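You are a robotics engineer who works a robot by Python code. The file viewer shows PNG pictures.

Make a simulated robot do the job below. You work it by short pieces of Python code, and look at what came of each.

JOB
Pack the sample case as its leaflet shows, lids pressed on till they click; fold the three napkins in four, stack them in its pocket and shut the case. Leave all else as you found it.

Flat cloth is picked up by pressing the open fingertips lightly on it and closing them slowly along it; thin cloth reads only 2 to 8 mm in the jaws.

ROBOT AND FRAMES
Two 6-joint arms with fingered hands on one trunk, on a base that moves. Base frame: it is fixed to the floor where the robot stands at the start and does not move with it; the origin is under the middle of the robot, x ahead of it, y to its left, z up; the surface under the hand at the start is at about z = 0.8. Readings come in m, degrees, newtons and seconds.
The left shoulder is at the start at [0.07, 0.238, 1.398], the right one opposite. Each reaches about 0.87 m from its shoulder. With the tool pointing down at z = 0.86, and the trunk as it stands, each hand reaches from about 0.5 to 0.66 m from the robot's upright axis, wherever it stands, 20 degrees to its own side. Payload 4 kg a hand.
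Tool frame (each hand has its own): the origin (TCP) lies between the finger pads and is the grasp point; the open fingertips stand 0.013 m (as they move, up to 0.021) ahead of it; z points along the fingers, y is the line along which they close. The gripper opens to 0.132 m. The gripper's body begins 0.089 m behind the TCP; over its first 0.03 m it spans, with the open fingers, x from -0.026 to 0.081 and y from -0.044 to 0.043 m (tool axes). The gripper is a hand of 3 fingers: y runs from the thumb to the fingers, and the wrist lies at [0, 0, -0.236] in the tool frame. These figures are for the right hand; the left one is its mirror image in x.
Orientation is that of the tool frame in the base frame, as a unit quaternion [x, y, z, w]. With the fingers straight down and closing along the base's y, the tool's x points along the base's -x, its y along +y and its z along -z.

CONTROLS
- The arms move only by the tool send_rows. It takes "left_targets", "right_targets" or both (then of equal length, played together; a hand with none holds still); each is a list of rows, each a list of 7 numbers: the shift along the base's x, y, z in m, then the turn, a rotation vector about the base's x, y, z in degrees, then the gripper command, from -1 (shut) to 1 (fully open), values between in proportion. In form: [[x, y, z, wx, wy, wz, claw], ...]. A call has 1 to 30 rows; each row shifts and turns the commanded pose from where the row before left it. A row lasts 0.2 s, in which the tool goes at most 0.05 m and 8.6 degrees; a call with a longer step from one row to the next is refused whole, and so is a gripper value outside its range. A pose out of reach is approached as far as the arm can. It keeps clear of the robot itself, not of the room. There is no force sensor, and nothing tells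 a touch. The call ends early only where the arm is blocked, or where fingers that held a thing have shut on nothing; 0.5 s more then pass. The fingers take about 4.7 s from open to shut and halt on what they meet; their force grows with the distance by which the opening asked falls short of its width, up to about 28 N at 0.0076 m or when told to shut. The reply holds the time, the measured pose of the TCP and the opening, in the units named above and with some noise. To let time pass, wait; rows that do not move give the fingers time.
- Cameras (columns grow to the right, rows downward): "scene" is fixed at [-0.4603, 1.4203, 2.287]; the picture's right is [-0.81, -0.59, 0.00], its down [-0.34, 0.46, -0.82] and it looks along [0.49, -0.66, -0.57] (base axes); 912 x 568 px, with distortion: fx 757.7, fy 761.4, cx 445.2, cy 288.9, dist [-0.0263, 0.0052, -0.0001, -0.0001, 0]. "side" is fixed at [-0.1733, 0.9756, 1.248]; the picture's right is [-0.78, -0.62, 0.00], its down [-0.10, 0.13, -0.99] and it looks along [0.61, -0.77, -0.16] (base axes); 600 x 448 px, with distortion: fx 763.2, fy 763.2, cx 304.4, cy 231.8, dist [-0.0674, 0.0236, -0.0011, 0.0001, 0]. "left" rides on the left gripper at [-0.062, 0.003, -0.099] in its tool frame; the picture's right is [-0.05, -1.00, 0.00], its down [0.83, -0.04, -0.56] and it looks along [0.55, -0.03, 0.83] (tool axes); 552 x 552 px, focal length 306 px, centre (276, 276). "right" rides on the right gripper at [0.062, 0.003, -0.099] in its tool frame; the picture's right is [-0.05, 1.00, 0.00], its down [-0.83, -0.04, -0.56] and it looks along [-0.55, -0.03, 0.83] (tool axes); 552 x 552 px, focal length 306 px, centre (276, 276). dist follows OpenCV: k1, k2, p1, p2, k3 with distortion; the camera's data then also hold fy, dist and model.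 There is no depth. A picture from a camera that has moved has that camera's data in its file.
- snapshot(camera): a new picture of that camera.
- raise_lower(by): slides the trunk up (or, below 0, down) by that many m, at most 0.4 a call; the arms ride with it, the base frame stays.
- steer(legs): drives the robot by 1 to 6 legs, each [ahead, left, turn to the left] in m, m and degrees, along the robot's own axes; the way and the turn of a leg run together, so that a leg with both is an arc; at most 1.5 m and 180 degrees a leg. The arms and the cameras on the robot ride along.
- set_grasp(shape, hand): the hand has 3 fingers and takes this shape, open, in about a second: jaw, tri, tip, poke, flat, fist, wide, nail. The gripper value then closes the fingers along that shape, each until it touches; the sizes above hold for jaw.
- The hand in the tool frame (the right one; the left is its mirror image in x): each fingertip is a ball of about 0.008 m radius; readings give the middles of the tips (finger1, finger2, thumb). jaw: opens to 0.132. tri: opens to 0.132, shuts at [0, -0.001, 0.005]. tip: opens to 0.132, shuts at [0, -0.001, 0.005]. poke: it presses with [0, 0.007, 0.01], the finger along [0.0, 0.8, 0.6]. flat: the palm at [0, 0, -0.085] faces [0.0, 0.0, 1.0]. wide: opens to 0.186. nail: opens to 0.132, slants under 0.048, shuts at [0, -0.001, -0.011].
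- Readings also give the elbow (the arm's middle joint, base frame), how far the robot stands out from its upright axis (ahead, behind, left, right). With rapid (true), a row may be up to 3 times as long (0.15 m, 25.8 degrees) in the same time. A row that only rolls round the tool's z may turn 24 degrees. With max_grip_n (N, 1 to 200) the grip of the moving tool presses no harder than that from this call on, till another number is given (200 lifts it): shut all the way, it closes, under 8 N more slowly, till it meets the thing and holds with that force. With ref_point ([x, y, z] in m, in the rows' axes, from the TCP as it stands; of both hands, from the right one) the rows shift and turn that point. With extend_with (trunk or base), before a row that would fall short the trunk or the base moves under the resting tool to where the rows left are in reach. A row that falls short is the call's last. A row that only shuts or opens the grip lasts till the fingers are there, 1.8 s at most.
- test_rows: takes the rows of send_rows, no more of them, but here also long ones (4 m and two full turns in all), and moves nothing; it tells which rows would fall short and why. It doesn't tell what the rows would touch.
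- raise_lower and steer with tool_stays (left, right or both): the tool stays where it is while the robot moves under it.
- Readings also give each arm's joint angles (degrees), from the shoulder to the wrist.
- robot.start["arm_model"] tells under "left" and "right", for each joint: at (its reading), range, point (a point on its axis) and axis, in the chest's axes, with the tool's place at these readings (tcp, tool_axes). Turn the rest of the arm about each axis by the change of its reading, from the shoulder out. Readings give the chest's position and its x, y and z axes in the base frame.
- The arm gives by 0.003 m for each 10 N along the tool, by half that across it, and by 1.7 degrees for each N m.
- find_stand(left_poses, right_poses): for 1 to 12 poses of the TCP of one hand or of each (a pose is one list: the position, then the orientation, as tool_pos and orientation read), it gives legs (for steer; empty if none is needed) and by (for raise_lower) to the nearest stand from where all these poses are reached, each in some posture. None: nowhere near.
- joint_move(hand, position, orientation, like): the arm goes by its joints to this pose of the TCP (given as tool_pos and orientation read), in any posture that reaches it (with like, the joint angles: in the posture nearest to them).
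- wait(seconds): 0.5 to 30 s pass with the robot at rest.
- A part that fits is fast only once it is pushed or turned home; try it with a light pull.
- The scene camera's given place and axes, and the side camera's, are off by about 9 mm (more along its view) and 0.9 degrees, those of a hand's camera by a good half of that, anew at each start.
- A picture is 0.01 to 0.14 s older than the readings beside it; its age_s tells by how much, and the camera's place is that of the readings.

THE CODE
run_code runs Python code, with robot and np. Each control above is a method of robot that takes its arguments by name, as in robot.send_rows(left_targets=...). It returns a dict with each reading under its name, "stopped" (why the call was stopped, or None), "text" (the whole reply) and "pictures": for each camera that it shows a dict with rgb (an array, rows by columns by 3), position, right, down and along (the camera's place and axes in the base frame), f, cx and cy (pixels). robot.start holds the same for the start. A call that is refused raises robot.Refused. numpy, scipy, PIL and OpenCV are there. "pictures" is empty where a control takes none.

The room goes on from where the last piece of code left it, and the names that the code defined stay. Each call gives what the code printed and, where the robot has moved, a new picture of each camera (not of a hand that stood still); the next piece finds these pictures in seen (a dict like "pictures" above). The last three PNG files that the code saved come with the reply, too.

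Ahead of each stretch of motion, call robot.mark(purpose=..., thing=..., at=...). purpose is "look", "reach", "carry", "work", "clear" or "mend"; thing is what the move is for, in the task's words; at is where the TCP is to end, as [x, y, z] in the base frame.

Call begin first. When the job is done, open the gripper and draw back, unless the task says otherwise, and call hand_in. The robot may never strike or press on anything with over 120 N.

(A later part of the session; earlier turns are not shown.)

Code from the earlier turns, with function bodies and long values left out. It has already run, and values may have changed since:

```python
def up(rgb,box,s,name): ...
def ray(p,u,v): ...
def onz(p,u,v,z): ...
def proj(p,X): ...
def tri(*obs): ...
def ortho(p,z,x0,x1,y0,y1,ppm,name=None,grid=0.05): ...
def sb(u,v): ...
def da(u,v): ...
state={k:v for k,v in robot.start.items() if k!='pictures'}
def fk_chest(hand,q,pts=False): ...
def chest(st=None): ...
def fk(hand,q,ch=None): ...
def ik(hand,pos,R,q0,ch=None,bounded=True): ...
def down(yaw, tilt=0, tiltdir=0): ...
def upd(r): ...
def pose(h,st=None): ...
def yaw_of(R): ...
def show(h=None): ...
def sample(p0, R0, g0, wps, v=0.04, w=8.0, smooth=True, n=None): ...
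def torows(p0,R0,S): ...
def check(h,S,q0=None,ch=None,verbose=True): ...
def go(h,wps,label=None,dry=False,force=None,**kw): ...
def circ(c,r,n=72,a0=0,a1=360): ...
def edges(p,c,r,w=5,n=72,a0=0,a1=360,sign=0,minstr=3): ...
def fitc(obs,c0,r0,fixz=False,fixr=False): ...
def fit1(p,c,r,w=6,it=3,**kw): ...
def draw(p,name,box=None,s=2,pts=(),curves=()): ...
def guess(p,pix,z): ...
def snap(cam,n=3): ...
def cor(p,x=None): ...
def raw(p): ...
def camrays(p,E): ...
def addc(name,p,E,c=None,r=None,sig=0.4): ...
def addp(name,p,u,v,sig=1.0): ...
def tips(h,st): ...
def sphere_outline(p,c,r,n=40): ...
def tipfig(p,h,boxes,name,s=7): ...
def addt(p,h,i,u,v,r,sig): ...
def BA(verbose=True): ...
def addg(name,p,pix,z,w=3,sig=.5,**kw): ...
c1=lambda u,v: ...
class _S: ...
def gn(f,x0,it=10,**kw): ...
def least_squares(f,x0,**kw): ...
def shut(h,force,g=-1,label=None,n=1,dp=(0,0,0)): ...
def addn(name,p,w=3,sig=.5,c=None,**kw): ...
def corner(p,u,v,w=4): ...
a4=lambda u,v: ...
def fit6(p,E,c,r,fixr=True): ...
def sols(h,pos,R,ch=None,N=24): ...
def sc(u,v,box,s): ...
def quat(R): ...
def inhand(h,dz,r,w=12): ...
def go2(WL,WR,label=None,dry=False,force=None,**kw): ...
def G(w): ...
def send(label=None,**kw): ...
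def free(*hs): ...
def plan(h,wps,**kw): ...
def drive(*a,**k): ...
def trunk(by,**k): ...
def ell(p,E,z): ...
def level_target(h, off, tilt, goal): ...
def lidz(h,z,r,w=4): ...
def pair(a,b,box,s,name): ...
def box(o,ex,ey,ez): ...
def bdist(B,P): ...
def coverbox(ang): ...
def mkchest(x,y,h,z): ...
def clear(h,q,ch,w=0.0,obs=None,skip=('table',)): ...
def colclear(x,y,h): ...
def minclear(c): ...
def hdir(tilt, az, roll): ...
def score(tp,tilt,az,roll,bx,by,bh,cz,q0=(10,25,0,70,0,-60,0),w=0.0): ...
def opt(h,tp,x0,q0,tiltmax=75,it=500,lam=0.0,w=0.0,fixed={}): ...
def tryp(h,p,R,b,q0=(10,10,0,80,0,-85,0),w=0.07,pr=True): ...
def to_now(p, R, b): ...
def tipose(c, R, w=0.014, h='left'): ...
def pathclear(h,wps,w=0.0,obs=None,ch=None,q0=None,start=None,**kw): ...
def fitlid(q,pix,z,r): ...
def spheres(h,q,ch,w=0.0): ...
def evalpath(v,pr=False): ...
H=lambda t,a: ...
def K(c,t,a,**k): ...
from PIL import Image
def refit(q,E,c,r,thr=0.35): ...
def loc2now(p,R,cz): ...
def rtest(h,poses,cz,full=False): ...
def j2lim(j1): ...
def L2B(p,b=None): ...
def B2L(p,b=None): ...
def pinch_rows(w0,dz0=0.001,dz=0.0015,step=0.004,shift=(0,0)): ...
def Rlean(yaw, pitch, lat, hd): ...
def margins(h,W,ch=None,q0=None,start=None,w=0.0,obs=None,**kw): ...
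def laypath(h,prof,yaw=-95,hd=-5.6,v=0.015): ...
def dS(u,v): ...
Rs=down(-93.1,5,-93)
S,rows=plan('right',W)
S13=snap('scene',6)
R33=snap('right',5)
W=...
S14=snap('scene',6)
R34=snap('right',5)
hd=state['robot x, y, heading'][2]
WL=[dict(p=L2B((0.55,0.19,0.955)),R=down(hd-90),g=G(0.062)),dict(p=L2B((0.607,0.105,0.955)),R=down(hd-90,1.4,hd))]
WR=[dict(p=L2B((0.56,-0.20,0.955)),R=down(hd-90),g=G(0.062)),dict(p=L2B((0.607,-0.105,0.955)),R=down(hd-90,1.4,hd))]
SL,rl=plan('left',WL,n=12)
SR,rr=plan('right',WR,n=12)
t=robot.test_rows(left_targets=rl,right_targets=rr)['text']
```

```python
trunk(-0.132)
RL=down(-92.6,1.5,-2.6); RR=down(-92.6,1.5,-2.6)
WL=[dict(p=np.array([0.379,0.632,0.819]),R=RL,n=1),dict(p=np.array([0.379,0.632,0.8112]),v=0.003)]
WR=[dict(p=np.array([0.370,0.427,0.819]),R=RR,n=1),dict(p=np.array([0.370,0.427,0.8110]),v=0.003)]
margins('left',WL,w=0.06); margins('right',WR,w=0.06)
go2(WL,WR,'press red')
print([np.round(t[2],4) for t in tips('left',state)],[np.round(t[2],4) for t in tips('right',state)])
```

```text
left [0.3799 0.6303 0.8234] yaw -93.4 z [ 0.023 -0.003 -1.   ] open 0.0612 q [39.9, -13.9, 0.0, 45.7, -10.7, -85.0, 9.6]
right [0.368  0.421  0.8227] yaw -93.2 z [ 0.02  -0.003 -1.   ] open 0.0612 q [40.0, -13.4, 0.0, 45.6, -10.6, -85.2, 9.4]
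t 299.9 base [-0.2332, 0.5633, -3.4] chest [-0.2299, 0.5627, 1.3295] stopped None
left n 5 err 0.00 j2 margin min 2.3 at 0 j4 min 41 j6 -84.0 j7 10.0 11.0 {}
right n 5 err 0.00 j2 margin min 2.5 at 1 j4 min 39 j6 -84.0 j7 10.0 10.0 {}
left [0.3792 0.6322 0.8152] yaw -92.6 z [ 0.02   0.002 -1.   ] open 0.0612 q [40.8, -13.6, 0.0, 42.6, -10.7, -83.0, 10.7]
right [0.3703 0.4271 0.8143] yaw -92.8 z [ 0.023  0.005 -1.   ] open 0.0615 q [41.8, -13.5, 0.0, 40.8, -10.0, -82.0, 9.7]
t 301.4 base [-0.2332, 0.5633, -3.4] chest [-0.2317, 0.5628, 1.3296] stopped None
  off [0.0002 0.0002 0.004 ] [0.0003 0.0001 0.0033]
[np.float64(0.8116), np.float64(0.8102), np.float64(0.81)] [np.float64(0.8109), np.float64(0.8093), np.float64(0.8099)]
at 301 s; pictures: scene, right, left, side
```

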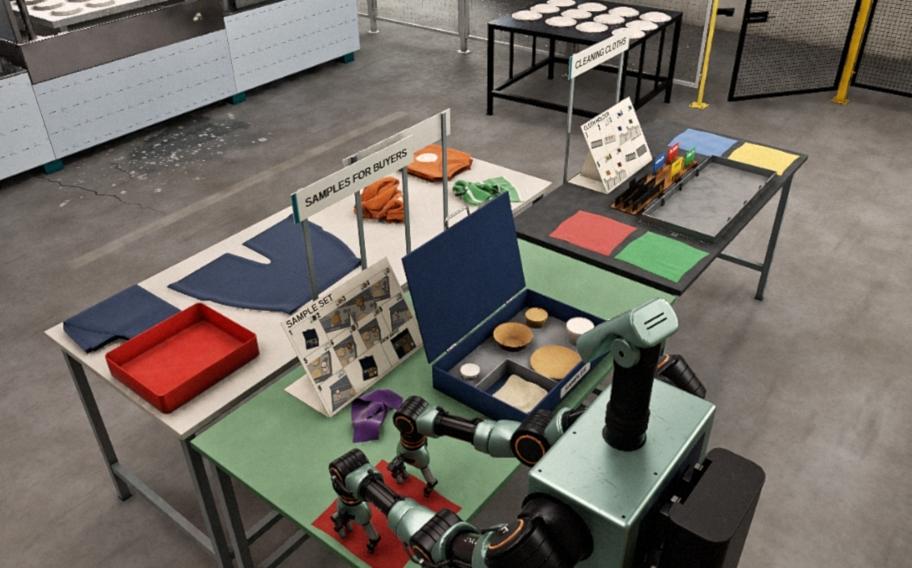

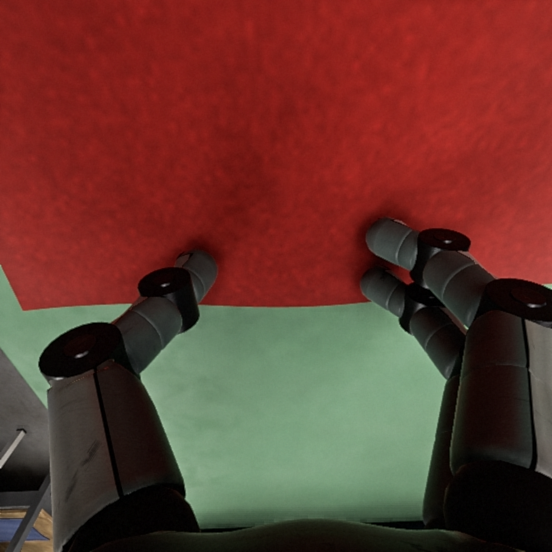

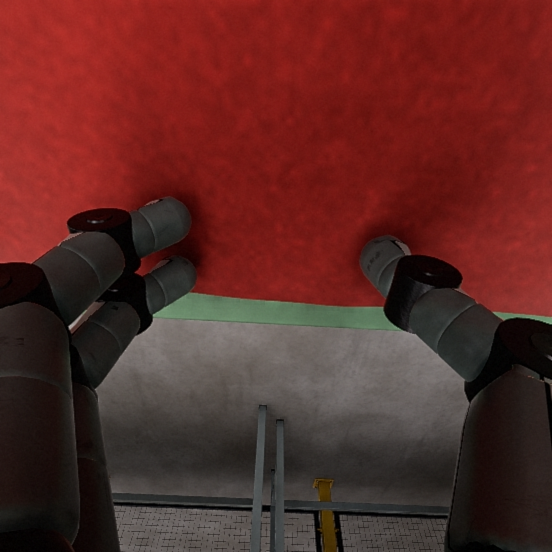

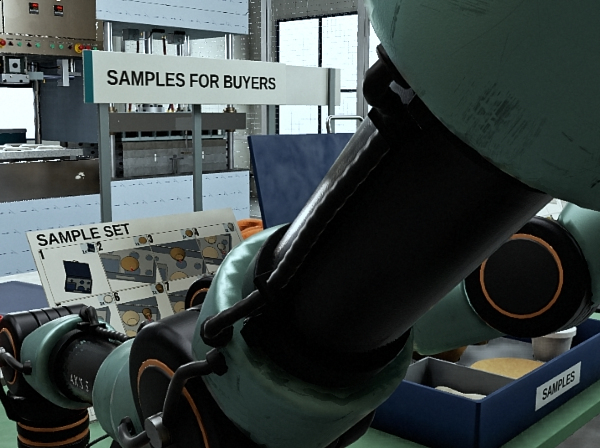

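```python
robot.mark(purpose='work',thing='red napkin (first fold)',at=[0.379,0.632,0.815])
rows=[[0,0,0,0,0,0,-1.0]]*2
r=send('pinch red',left_targets=rows,right_targets=rows); show()
print(state['left_fingertips'],state['right_fingertips'])
```

```text
left [0.3798 0.6312 0.8152] yaw -92.5 z [ 0.03  -0.002 -1.   ] open 0.0 q [40.4, -13.7, 0.0, 43.3, -10.8, -82.8, 10.8]
right [0.3714 0.4273 0.815 ] yaw -92.8 z [ 0.03   0.006 -1.   ] open 0.0 q [41.5, -13.5, 0.0, 41.2, -10.1, -81.9, 9.7]
t 304.9 base [-0.2332, 0.5633, -3.4] chest [-0.232, 0.5627, 1.3295] stopped None
[[-0.012, 0.002, 0.0051], [0.0118, 0.0002, 0.0039], [-0.0003, -0.012, 0.0041]] [[0.0121, 0.0015, 0.0052], [-0.0118, -0.0001, 0.0051], [-0.0001, -0.0111, 0.0042]]
at 305 s; pictures: scene, right, left, side
```

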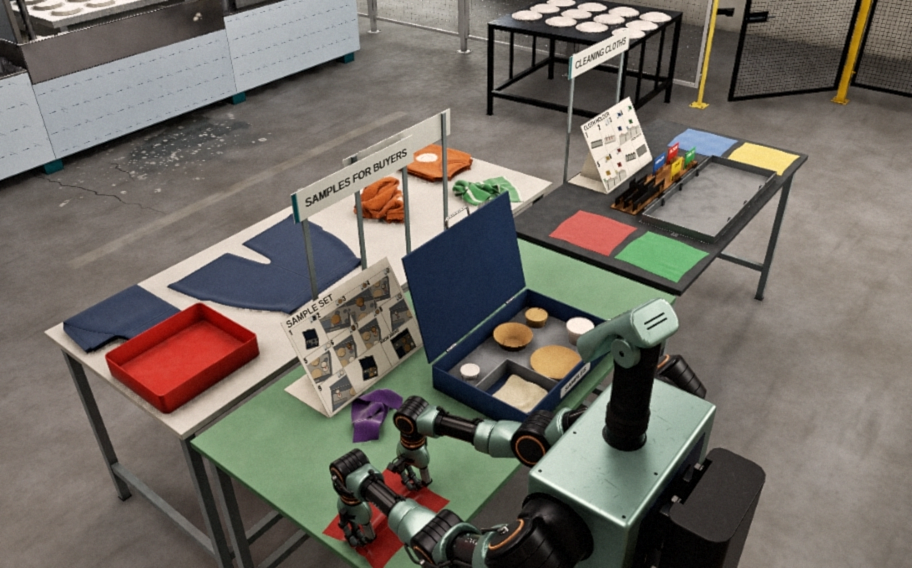

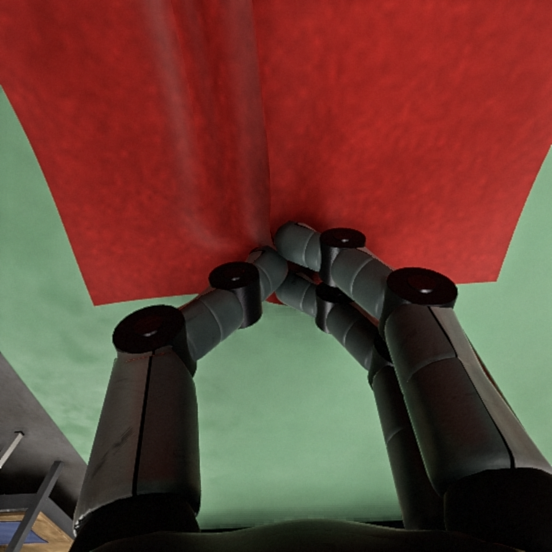

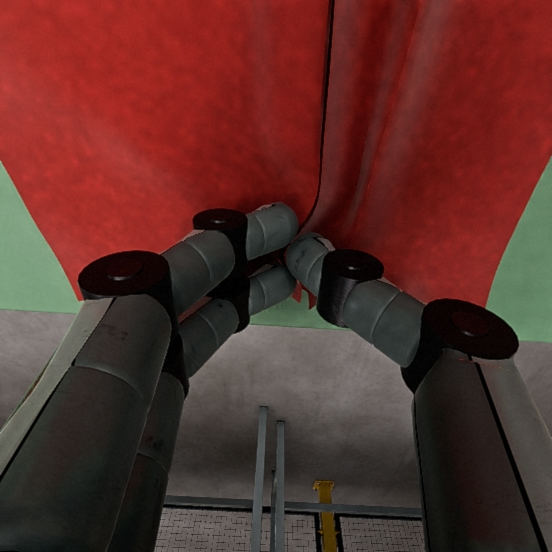

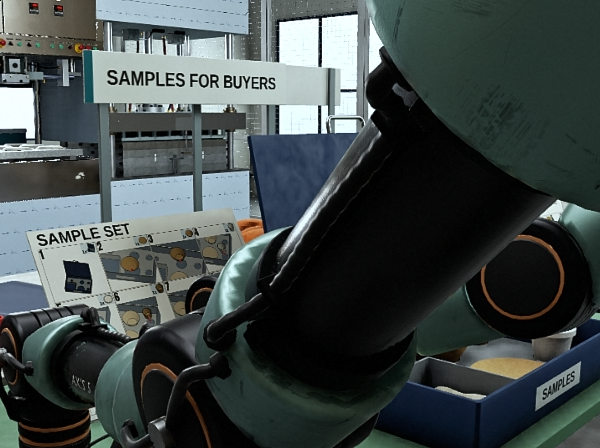

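```python
L46=snap('left',6); R36=snap('right',6)
def gam(p,g=0.6):
    q=dict(p); q['rgb']=(255*(p['rgb']/255.)**g).astype(np.uint8); return q
def two(a,b,boxa,boxb,s,name):
    draw(a,'/tmp/t1.png',boxa,s); draw(b,'/tmp/t2.png',boxb,s)
    Image.fromarray(np.hstack([np.array(Image.open('/tmp/t1.png')),np.array(Image.open('/tmp/t2.png'))])).save(name)
two(gam(L46),gam(R36),(216,130,416,340),(156,130,356,340),4,'a.png')
q=cor(R36); a=onz(q,93,305,0.802); b=onz(q,497,281,0.802); print(a,b)
```

```text
[0.2749 0.4117 0.802 ] [0.47   0.4036 0.802 ]
at 305 s; pictures: t1.png, t2.png, a.png
```

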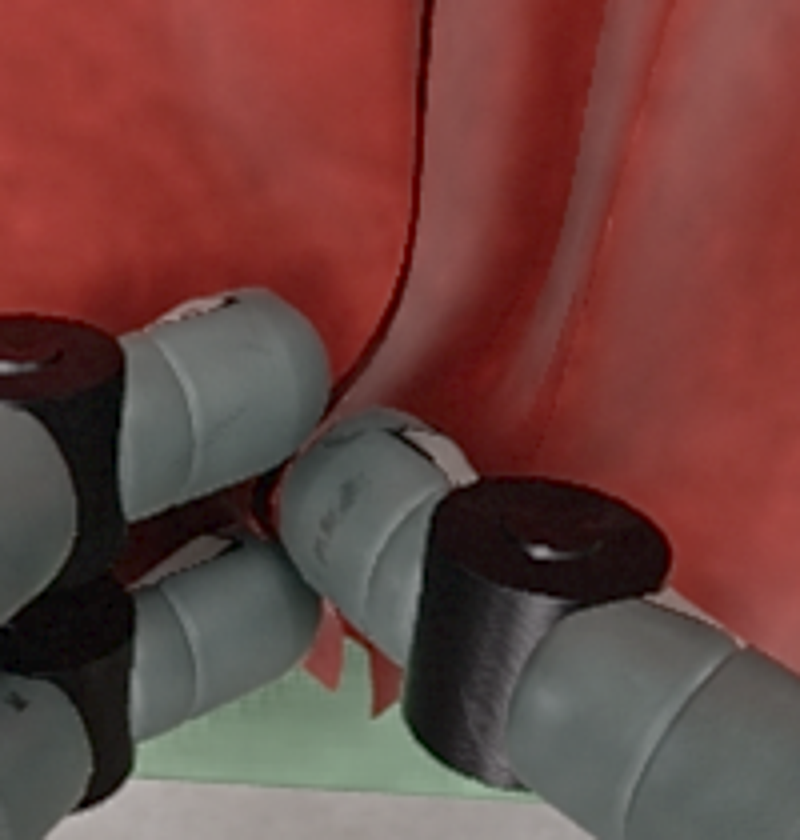

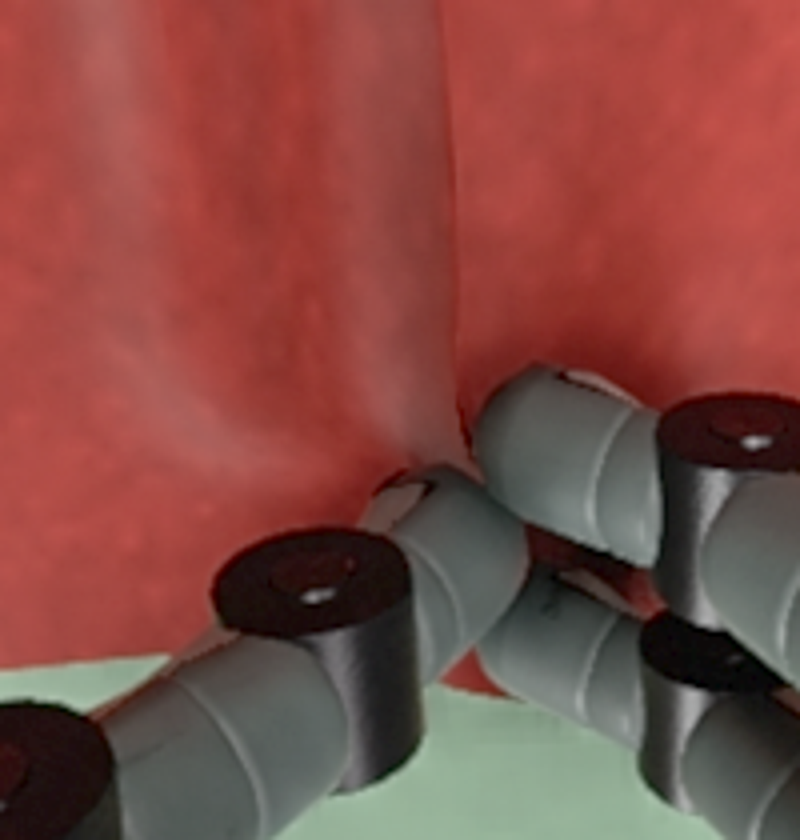

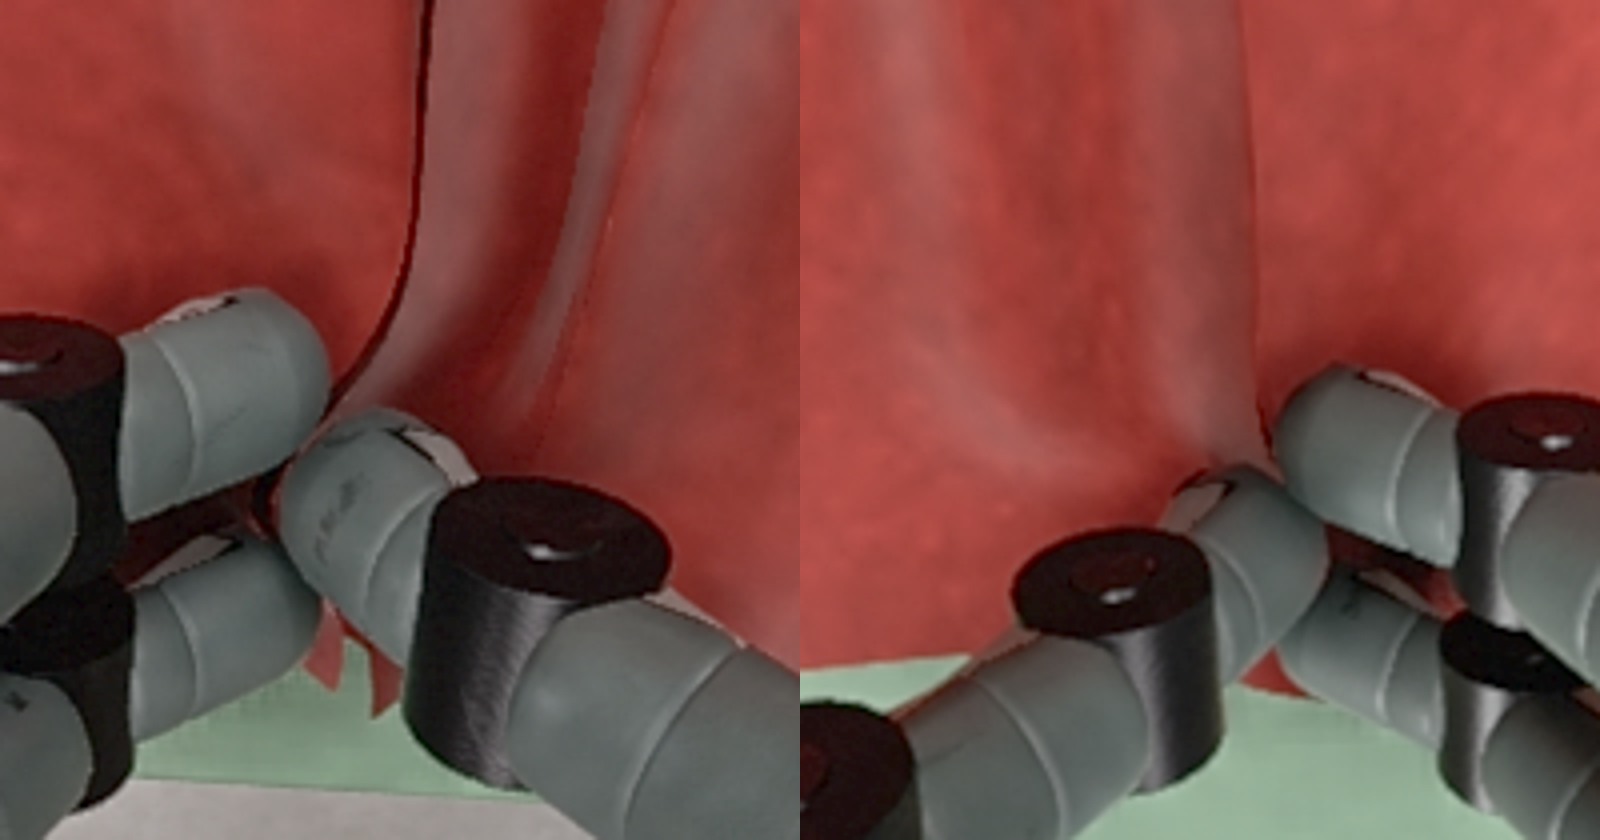

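```python
robot.mark(purpose='work',thing='red napkin (first fold)',at=[0.379,0.632,0.955])
trunk(0.04)
print(state['left_fingertips'],state['right_fingertips'])
```

```text
left [0.3798 0.632  0.85  ] yaw -92.5 z [ 0.028  0.002 -1.   ] open 0.0 q [40.0, -13.6, 0.0, 43.3, -11.0, -82.4, 10.8]
right [0.3711 0.4267 0.8498] yaw -92.8 z [ 0.023  0.005 -1.   ] open 0.0 q [41.3, -13.5, 0.0, 40.9, -10.2, -81.6, 9.7]
t 306.1 base [-0.2333, 0.5633, -3.4] chest [-0.2287, 0.5626, 1.3697] stopped None
[[-0.0116, 0.0002, 0.0053], [0.0118, 0.0002, 0.0039], [-0.0003, -0.012, 0.0041]] [[0.0116, -0.0002, 0.0052], [-0.0119, -0.0026, 0.0037], [-0.0009, -0.0094, 0.0034]]
at 306 s; pictures: scene, right, left, side
```

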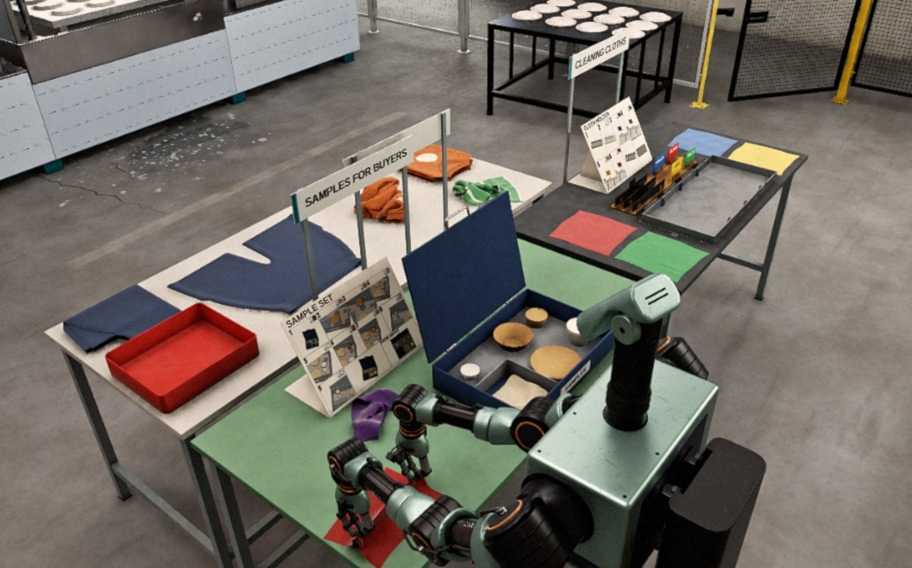

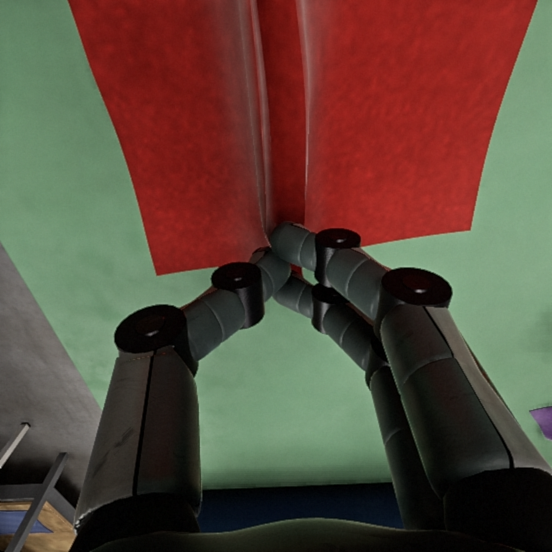

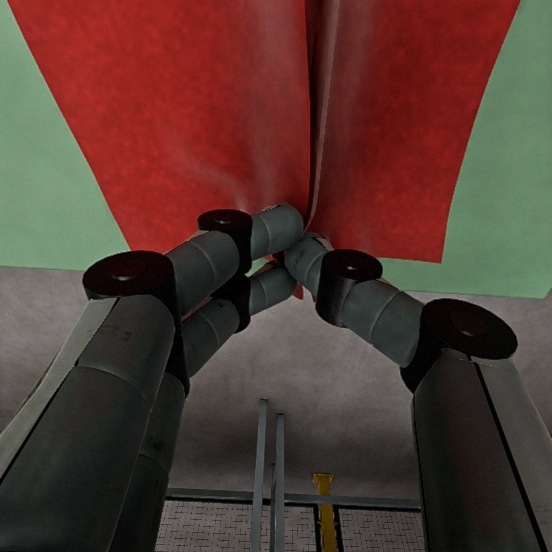

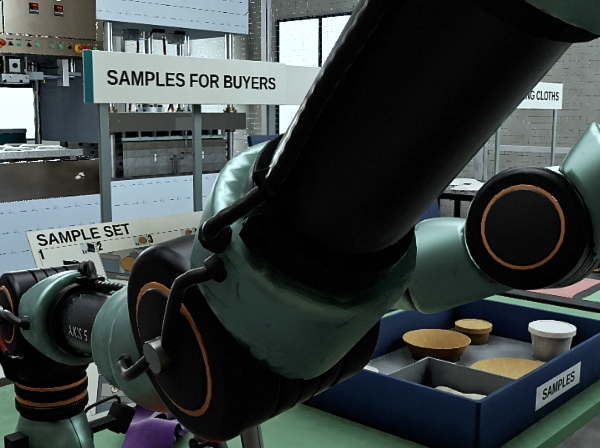

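```python
L47=snap('left',6); R37=snap('right',6); S16=snap('scene',6)
two(gam(L47),gam(R37),(100,0,500,340),(100,0,500,340),2.2,'a.png')
q=cor(R37); a=onz(q,156,275,0.802); b=onz(q,470,230,0.802); print(a,b,pose('right')[0])
q=cor(L47); a=onz(q,443,263,0.802); b=onz(q,133,252,0.802); print(a,b,pose('left')[0])
draw(gam(S16),'b.png',(310,450,470,568),6)
```

```text
[0.2905 0.4028 0.802 ] [0.4718 0.4131 0.802 ] [0.3711 0.4267 0.8498]
[0.2896 0.6605 0.802 ] [0.4551 0.657  0.802 ] [0.3798 0.632  0.85  ]
at 306 s; pictures: t2.png, a.png, b.png
```

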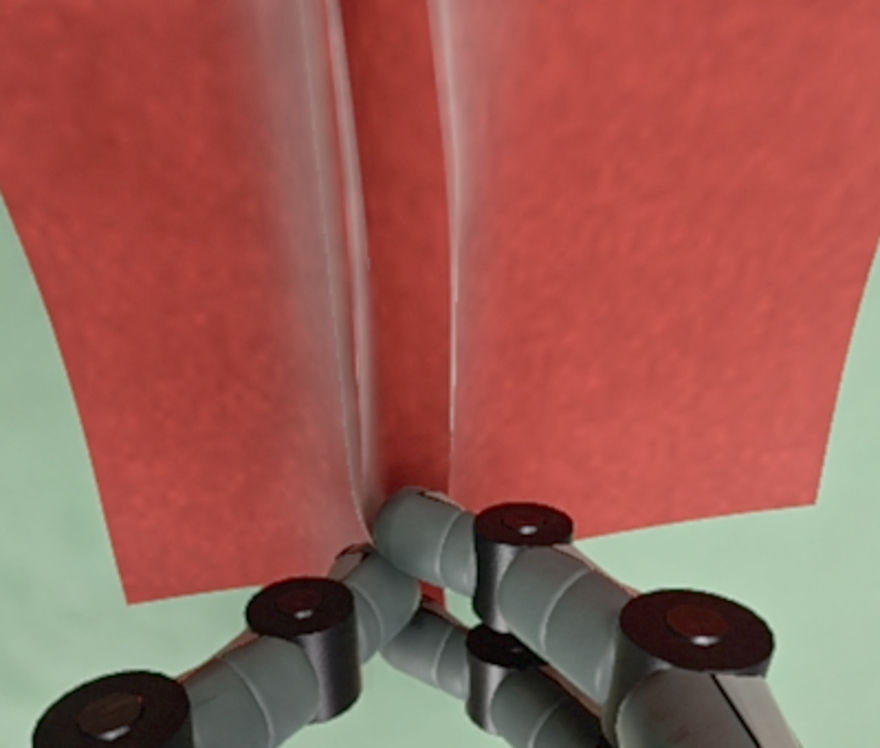

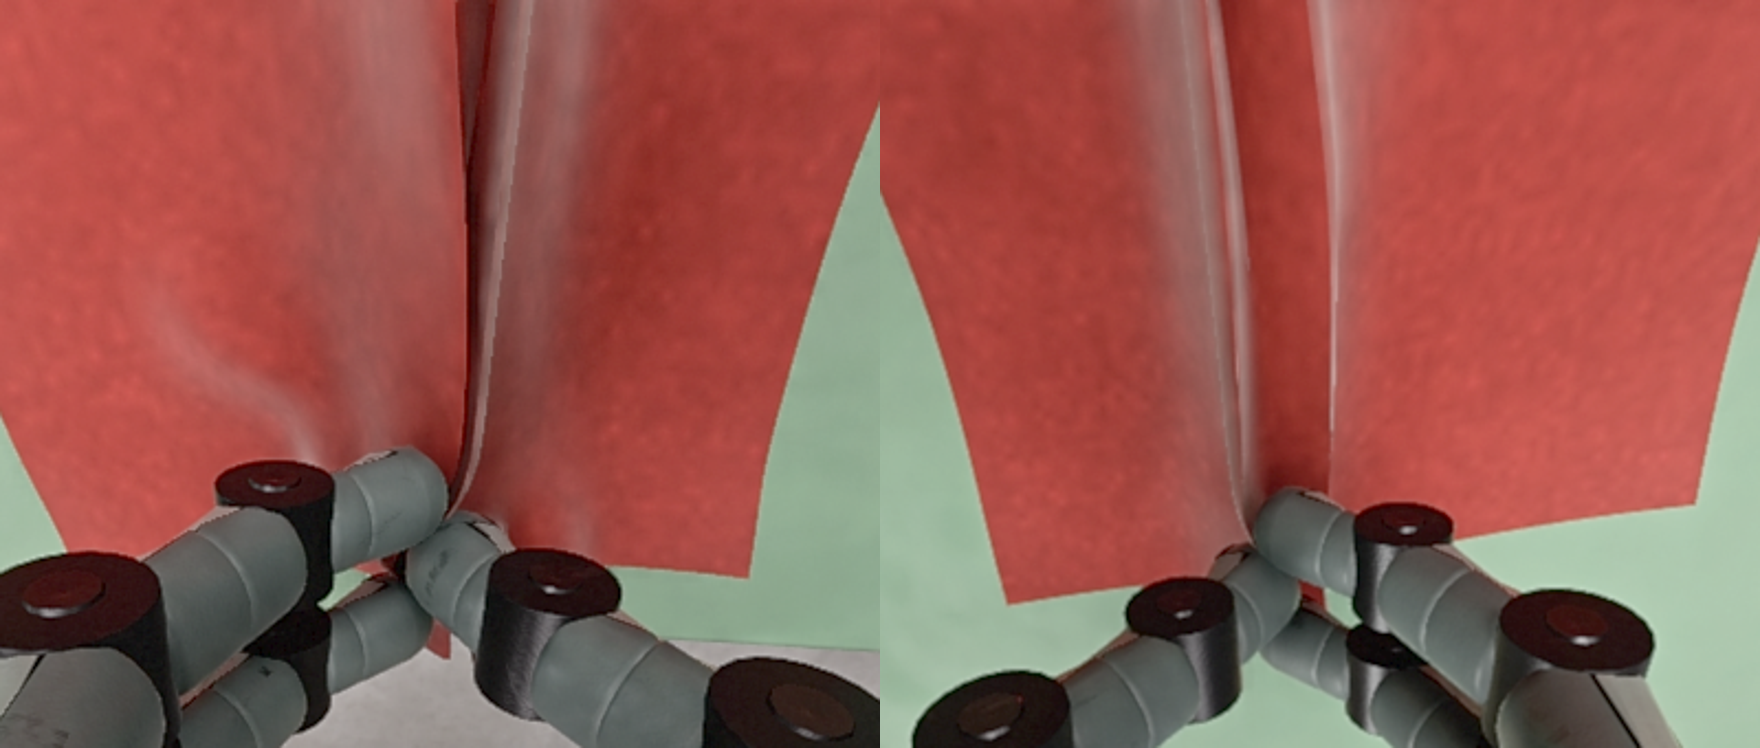

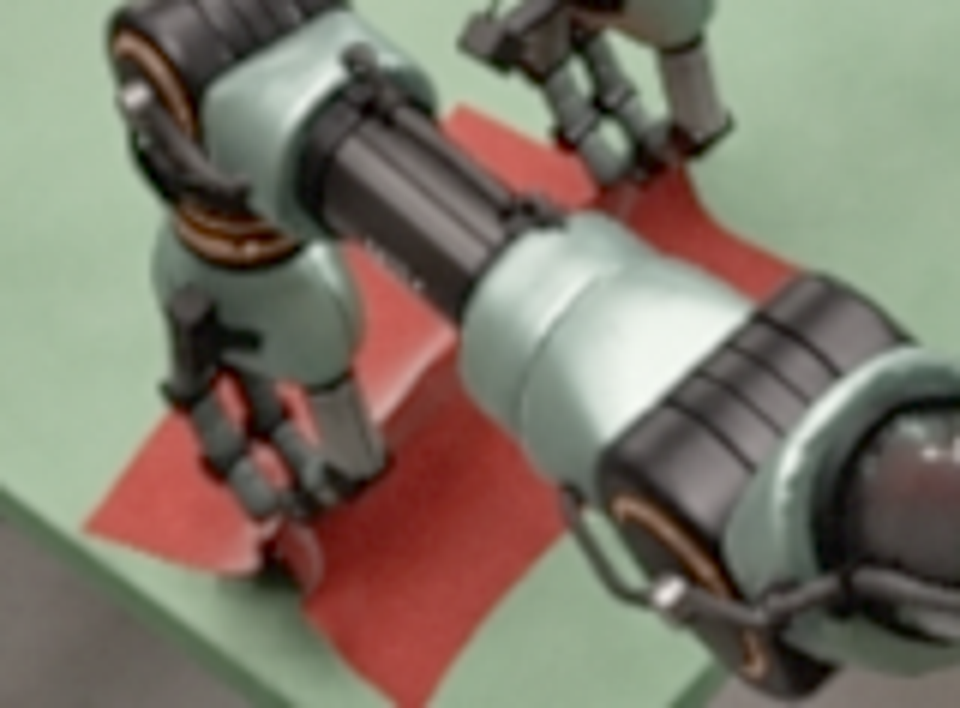

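```python
print(onz(cor(S16),323.8,537.5,0.802))
robot.mark(purpose='mend',thing='red napkin (right pinch again)',at=[0.381,0.427,0.822])
pr=pose('right')[0]
W=[dict(p=np.array([0.374,0.427,0.838]),v=0.008),dict(p=np.array([0.380,0.427,0.838]),g=G(0.04),n=7)]
margins('right',W,w=0.04)
go('right',W,'red right open')
R38=snap('right',6); S17=snap('scene',6)
draw(gam(R38),'a.png',(100,0,500,380),2.5)
draw(gam(S17),'b.png',(360,440,460,520),9)
```

```text
[0.4547 0.6685 0.802 ]
right n 10 err 0.00 j2 margin min 3.4 at 0 j4 min 26 j6 -79.0 j7 10.0 11.0 {}
right [0.3785 0.427  0.8387] yaw -92.8 z [ 0.026  0.002 -1.   ] open 0.0391 q [45.8, -12.9, 0.0, 31.0, -9.3, -76.1, 10.9]
t 310.4 base [-0.2332, 0.5633, -3.4] chest [-0.2293, 0.5626, 1.3697] stopped None
  off [-0.0015  0.      0.0007]
at 310 s; pictures: scene, right, side, a.png, b.png
```

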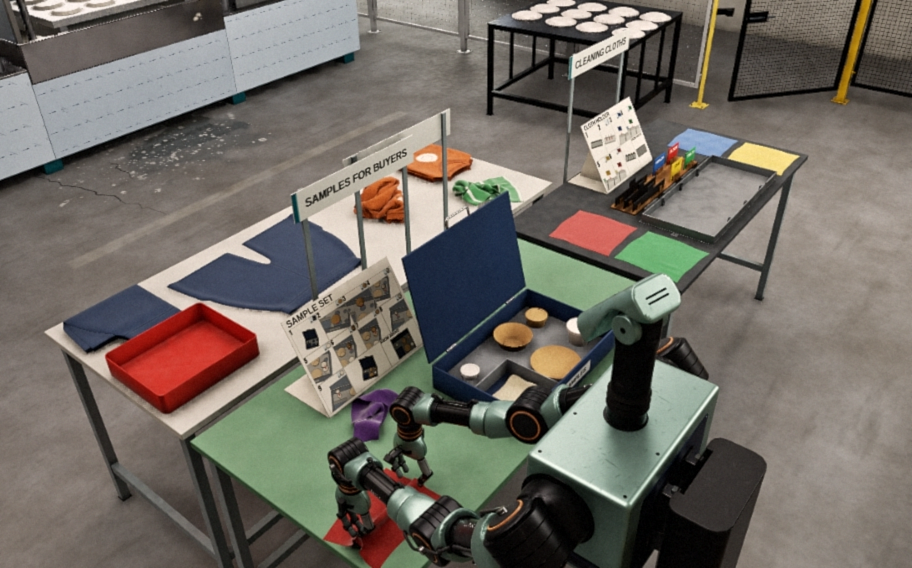

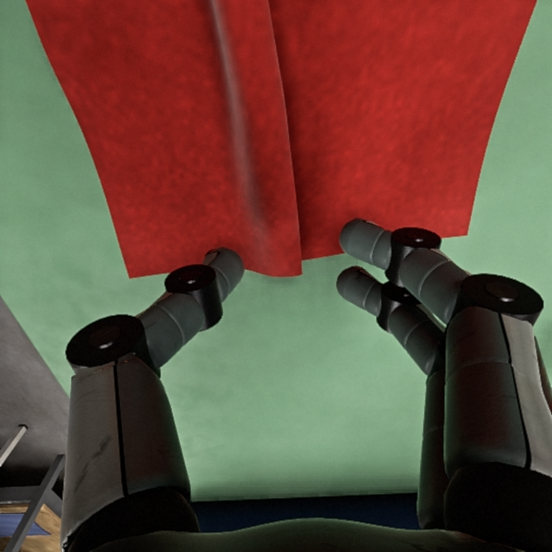

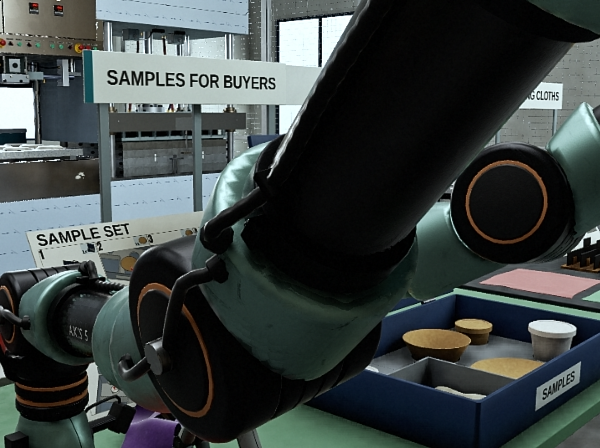

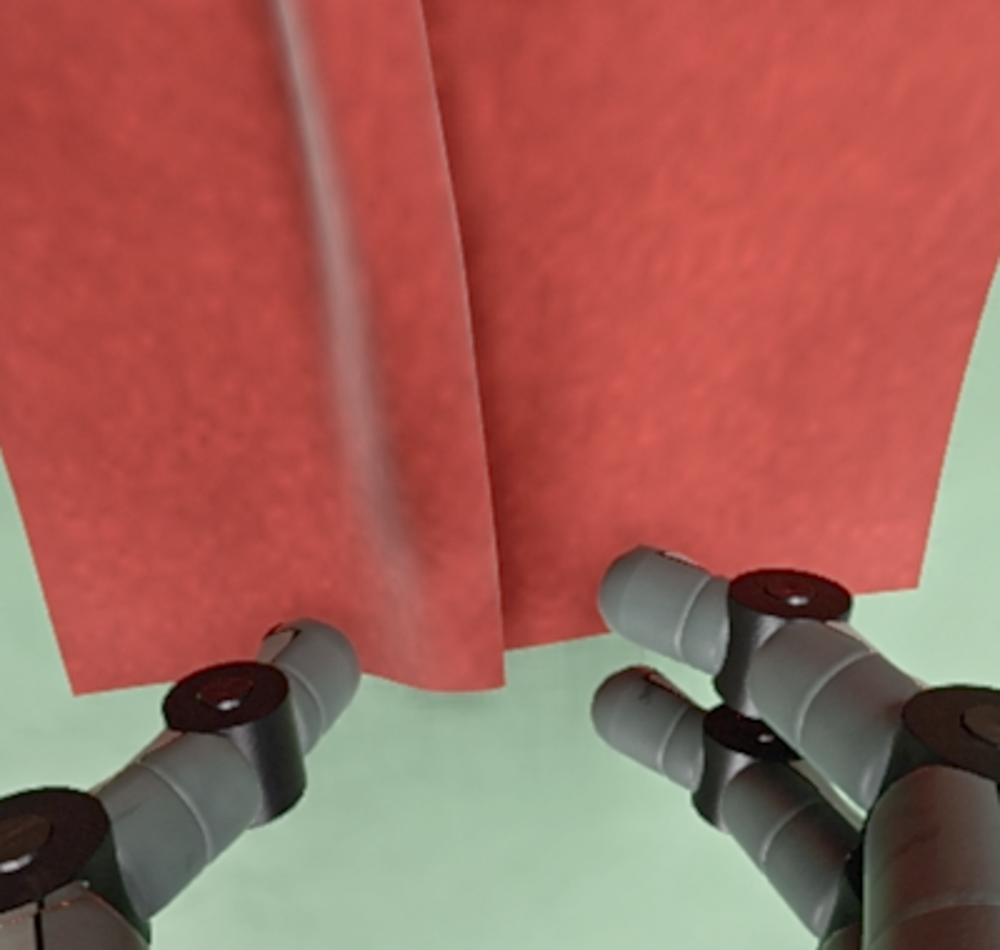

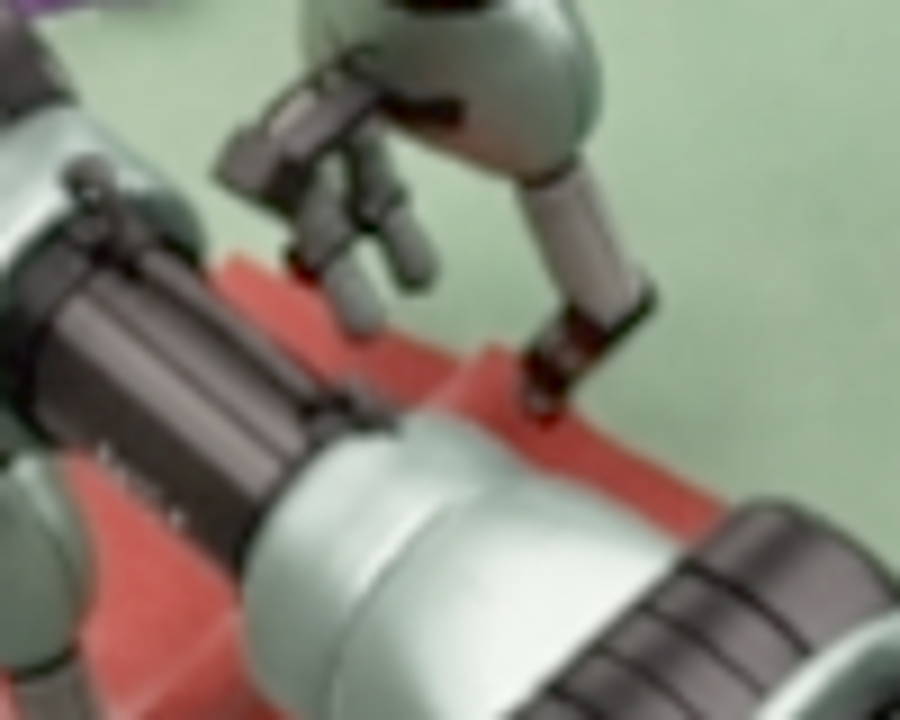

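```python
robot.mark(purpose='mend',thing='red napkin (pull the pleat flat)',at=[0.367,0.43,0.812])
trunk(-0.028,tool_stays='right')
WL=[dict(p=np.array([0.376,0.632,0.826]),g=G(0.068),n=13)]
WR=[dict(p=np.array([0.367,0.432,0.828]),g=G(0.058),n=13)]
go2(WL,WR,'red open both')
L48=snap('left',6); R39=snap('right',6)
two(gam(L48),gam(R39),(60,0,500,340),(60,0,500,340),2,'a.png')
```

```text
left [0.379  0.6314 0.8225] yaw -92.5 z [ 0.028  0.002 -1.   ] open 0.0 q [40.0, -13.7, 0.0, 43.3, -11.0, -82.4, 10.8]
right [0.3773 0.4271 0.8401] yaw -92.8 z [ 0.024  0.004 -1.   ] open 0.0391 q [42.4, -13.7, 0.0, 42.3, -10.1, -84.0, 9.6]
t 311.5 base [-0.2332, 0.5633, -3.4] chest [-0.2297, 0.5626, 1.3415] stopped None
left [0.3762 0.6322 0.8257] yaw -92.5 z [ 0.028  0.002 -1.   ] open 0.0677 q [38.8, -13.9, 0.0, 45.9, -11.3, -83.8, 10.4]
right [0.3678 0.4323 0.8278] yaw -92.8 z [ 0.026  0.002 -1.   ] open 0.0571 q [40.3, -14.3, 0.0, 43.5, -10.9, -83.2, 9.8]
t 315.2 base [-0.2332, 0.5633, -3.4] chest [-0.2295, 0.5627, 1.3416] stopped None
  off [ 0.0002  0.0002 -0.0003] [ 0.0008  0.0003 -0.0002]
at 315 s; pictures: scene, right, left, side, t1.png, t2.png, a.png
```

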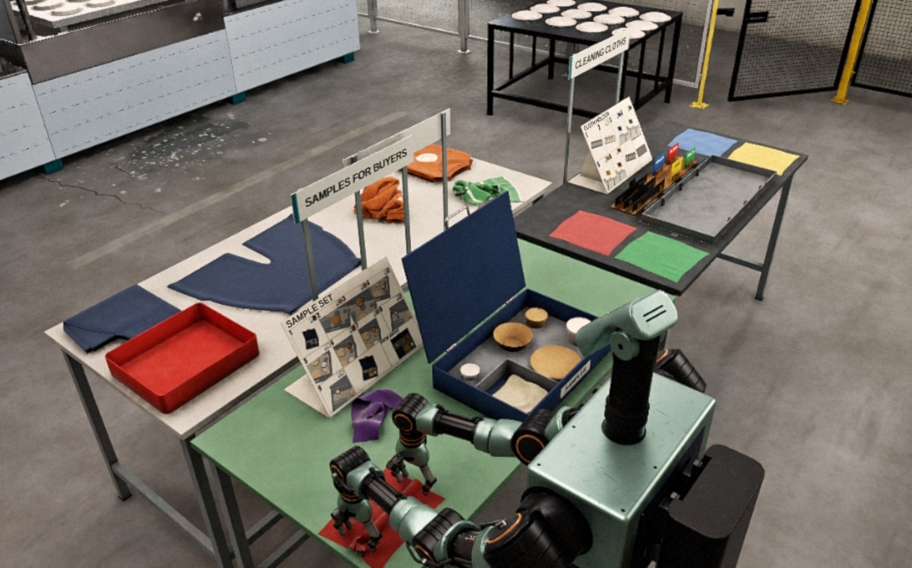

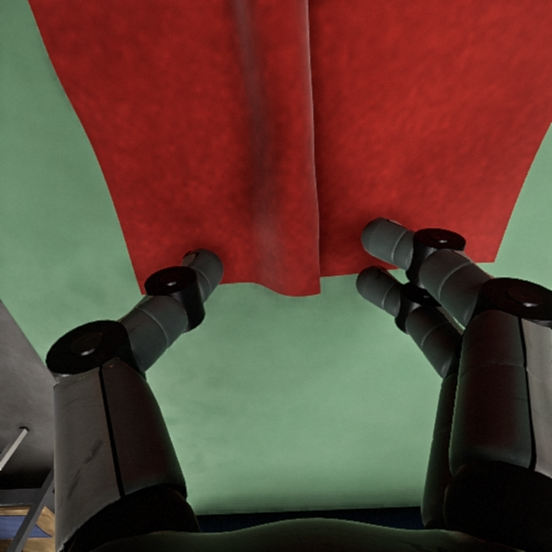

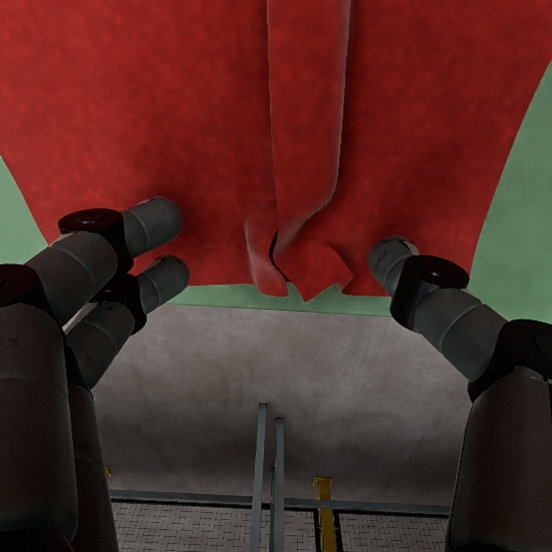

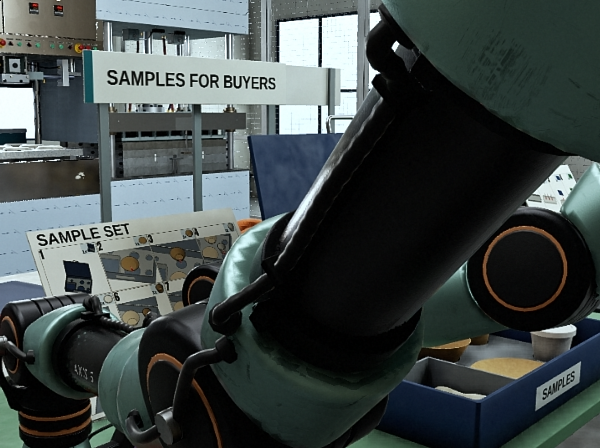

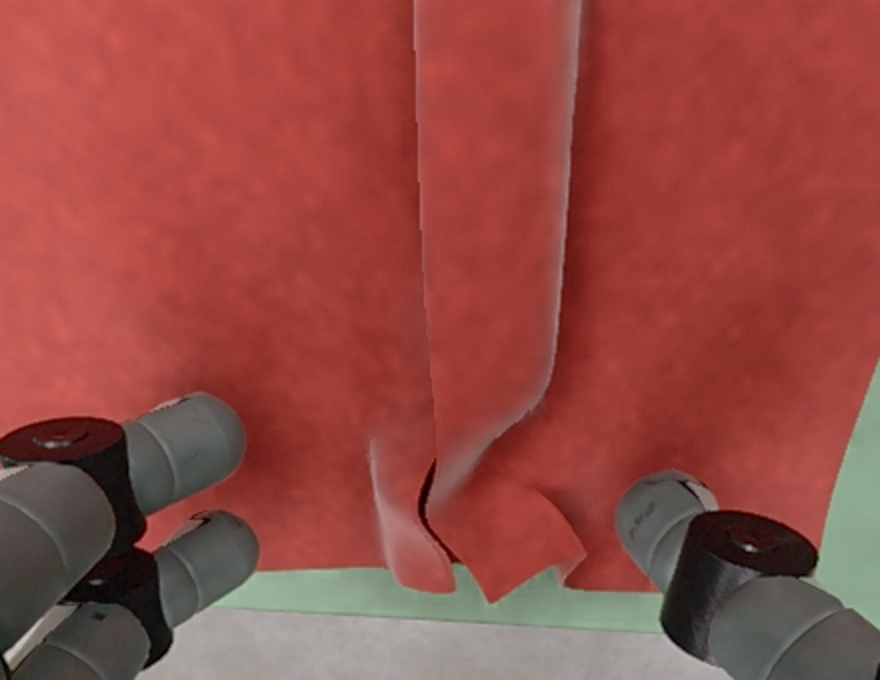

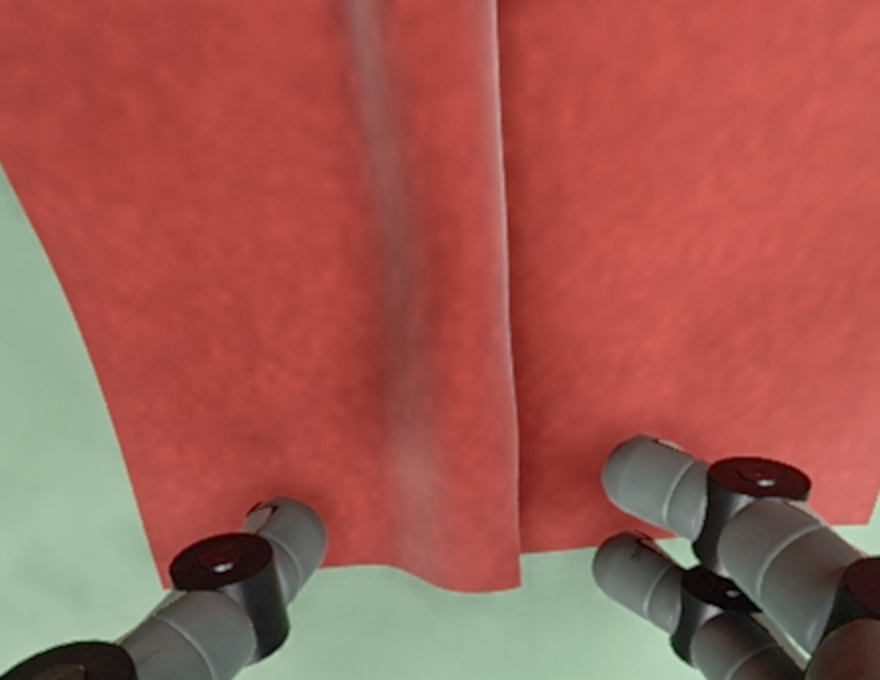

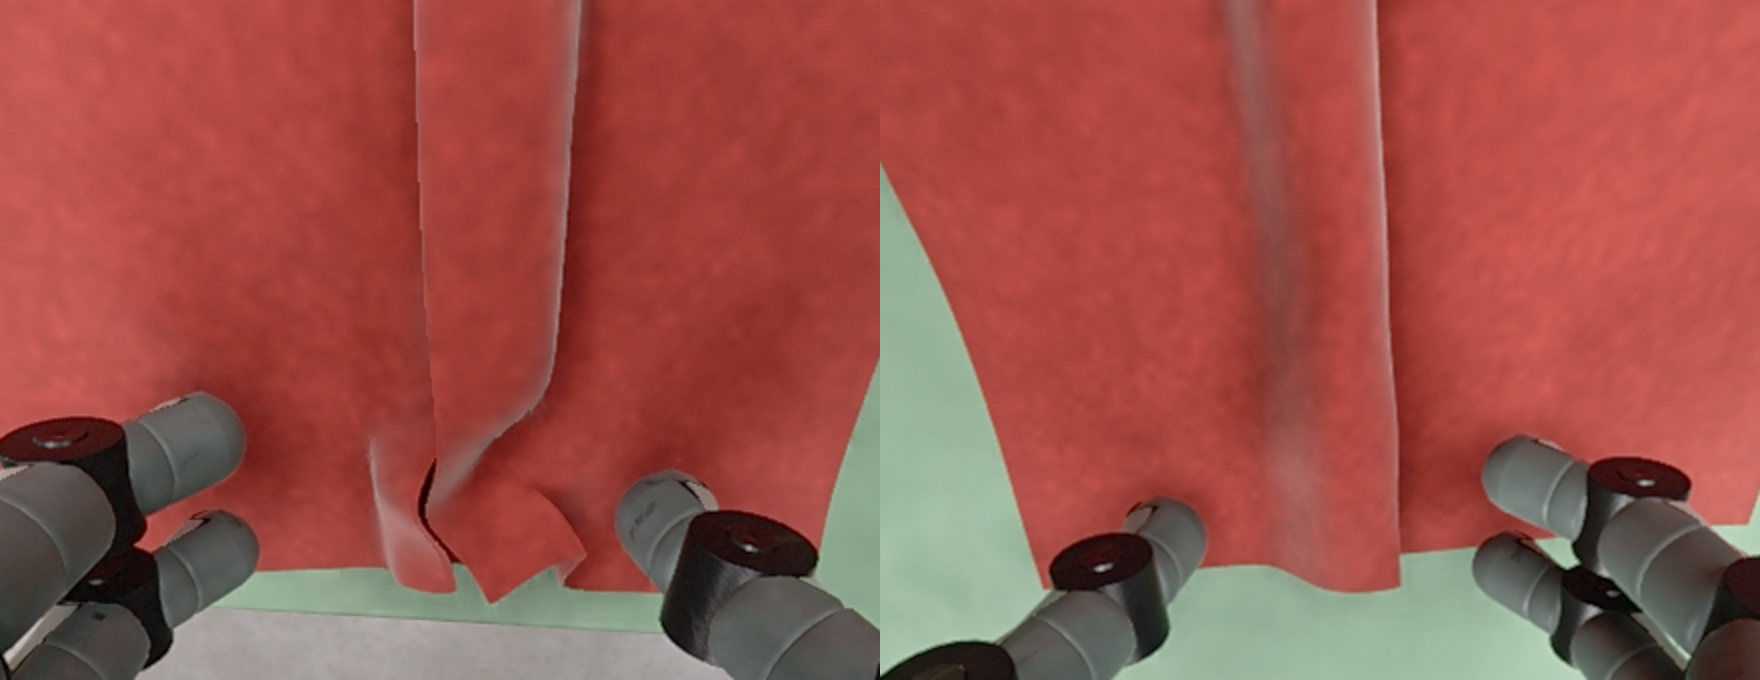

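```python
RL=down(-92.6,1.1,-2.6); RR=down(-92.6,1.1,-2.6)
WL=[dict(p=np.array([0.372,0.632,0.819]),R=RL,v=0.006),dict(p=np.array([0.372,0.632,0.8120]),v=0.003)]
WR=[dict(p=np.array([0.367,0.433,0.819]),R=RR,v=0.006),dict(p=np.array([0.367,0.433,0.8116]),v=0.003)]
go2(WL,WR,'red press2')
r=send('spread red',left_targets=[[0,0,0,0,0,0,1.0]]*2,right_targets=[[0,0,0,0,0,0,float(G(0.118))]]*2); show()
```

```text
left [0.3728 0.632  0.8151] yaw -92.6 z [ 0.017 -0.003 -1.   ] open 0.0677 q [39.7, -13.5, 0.0, 42.3, -10.5, -81.8, 10.7]
right [0.3677 0.433  0.8143] yaw -92.4 z [ 0.015 -0.005 -1.   ] open 0.0575 q [42.8, -14.0, 0.0, 36.6, -10.9, -79.4, 10.6]
t 316.6 base [-0.2332, 0.5633, -3.4] chest [-0.2313, 0.5628, 1.3418] stopped None
  off [0.0008 0.     0.0031] [0.0007 0.     0.0027]
left [0.3712 0.6316 0.8141] yaw -92.4 z [ 0.01  -0.004 -1.   ] open 0.1302 q [39.8, -13.5, 0.0, 41.9, -10.4, -81.9, 10.8]
right [0.3669 0.4337 0.8139] yaw -92.4 z [ 0.013 -0.005 -1.   ] open 0.117 q [42.9, -14.0, 0.0, 36.2, -10.7, -79.4, 10.7]
t 318.3 base [-0.2333, 0.5633, -3.4] chest [-0.2314, 0.5628, 1.3417] stopped None
at 318 s; pictures: scene, right, left, side
```

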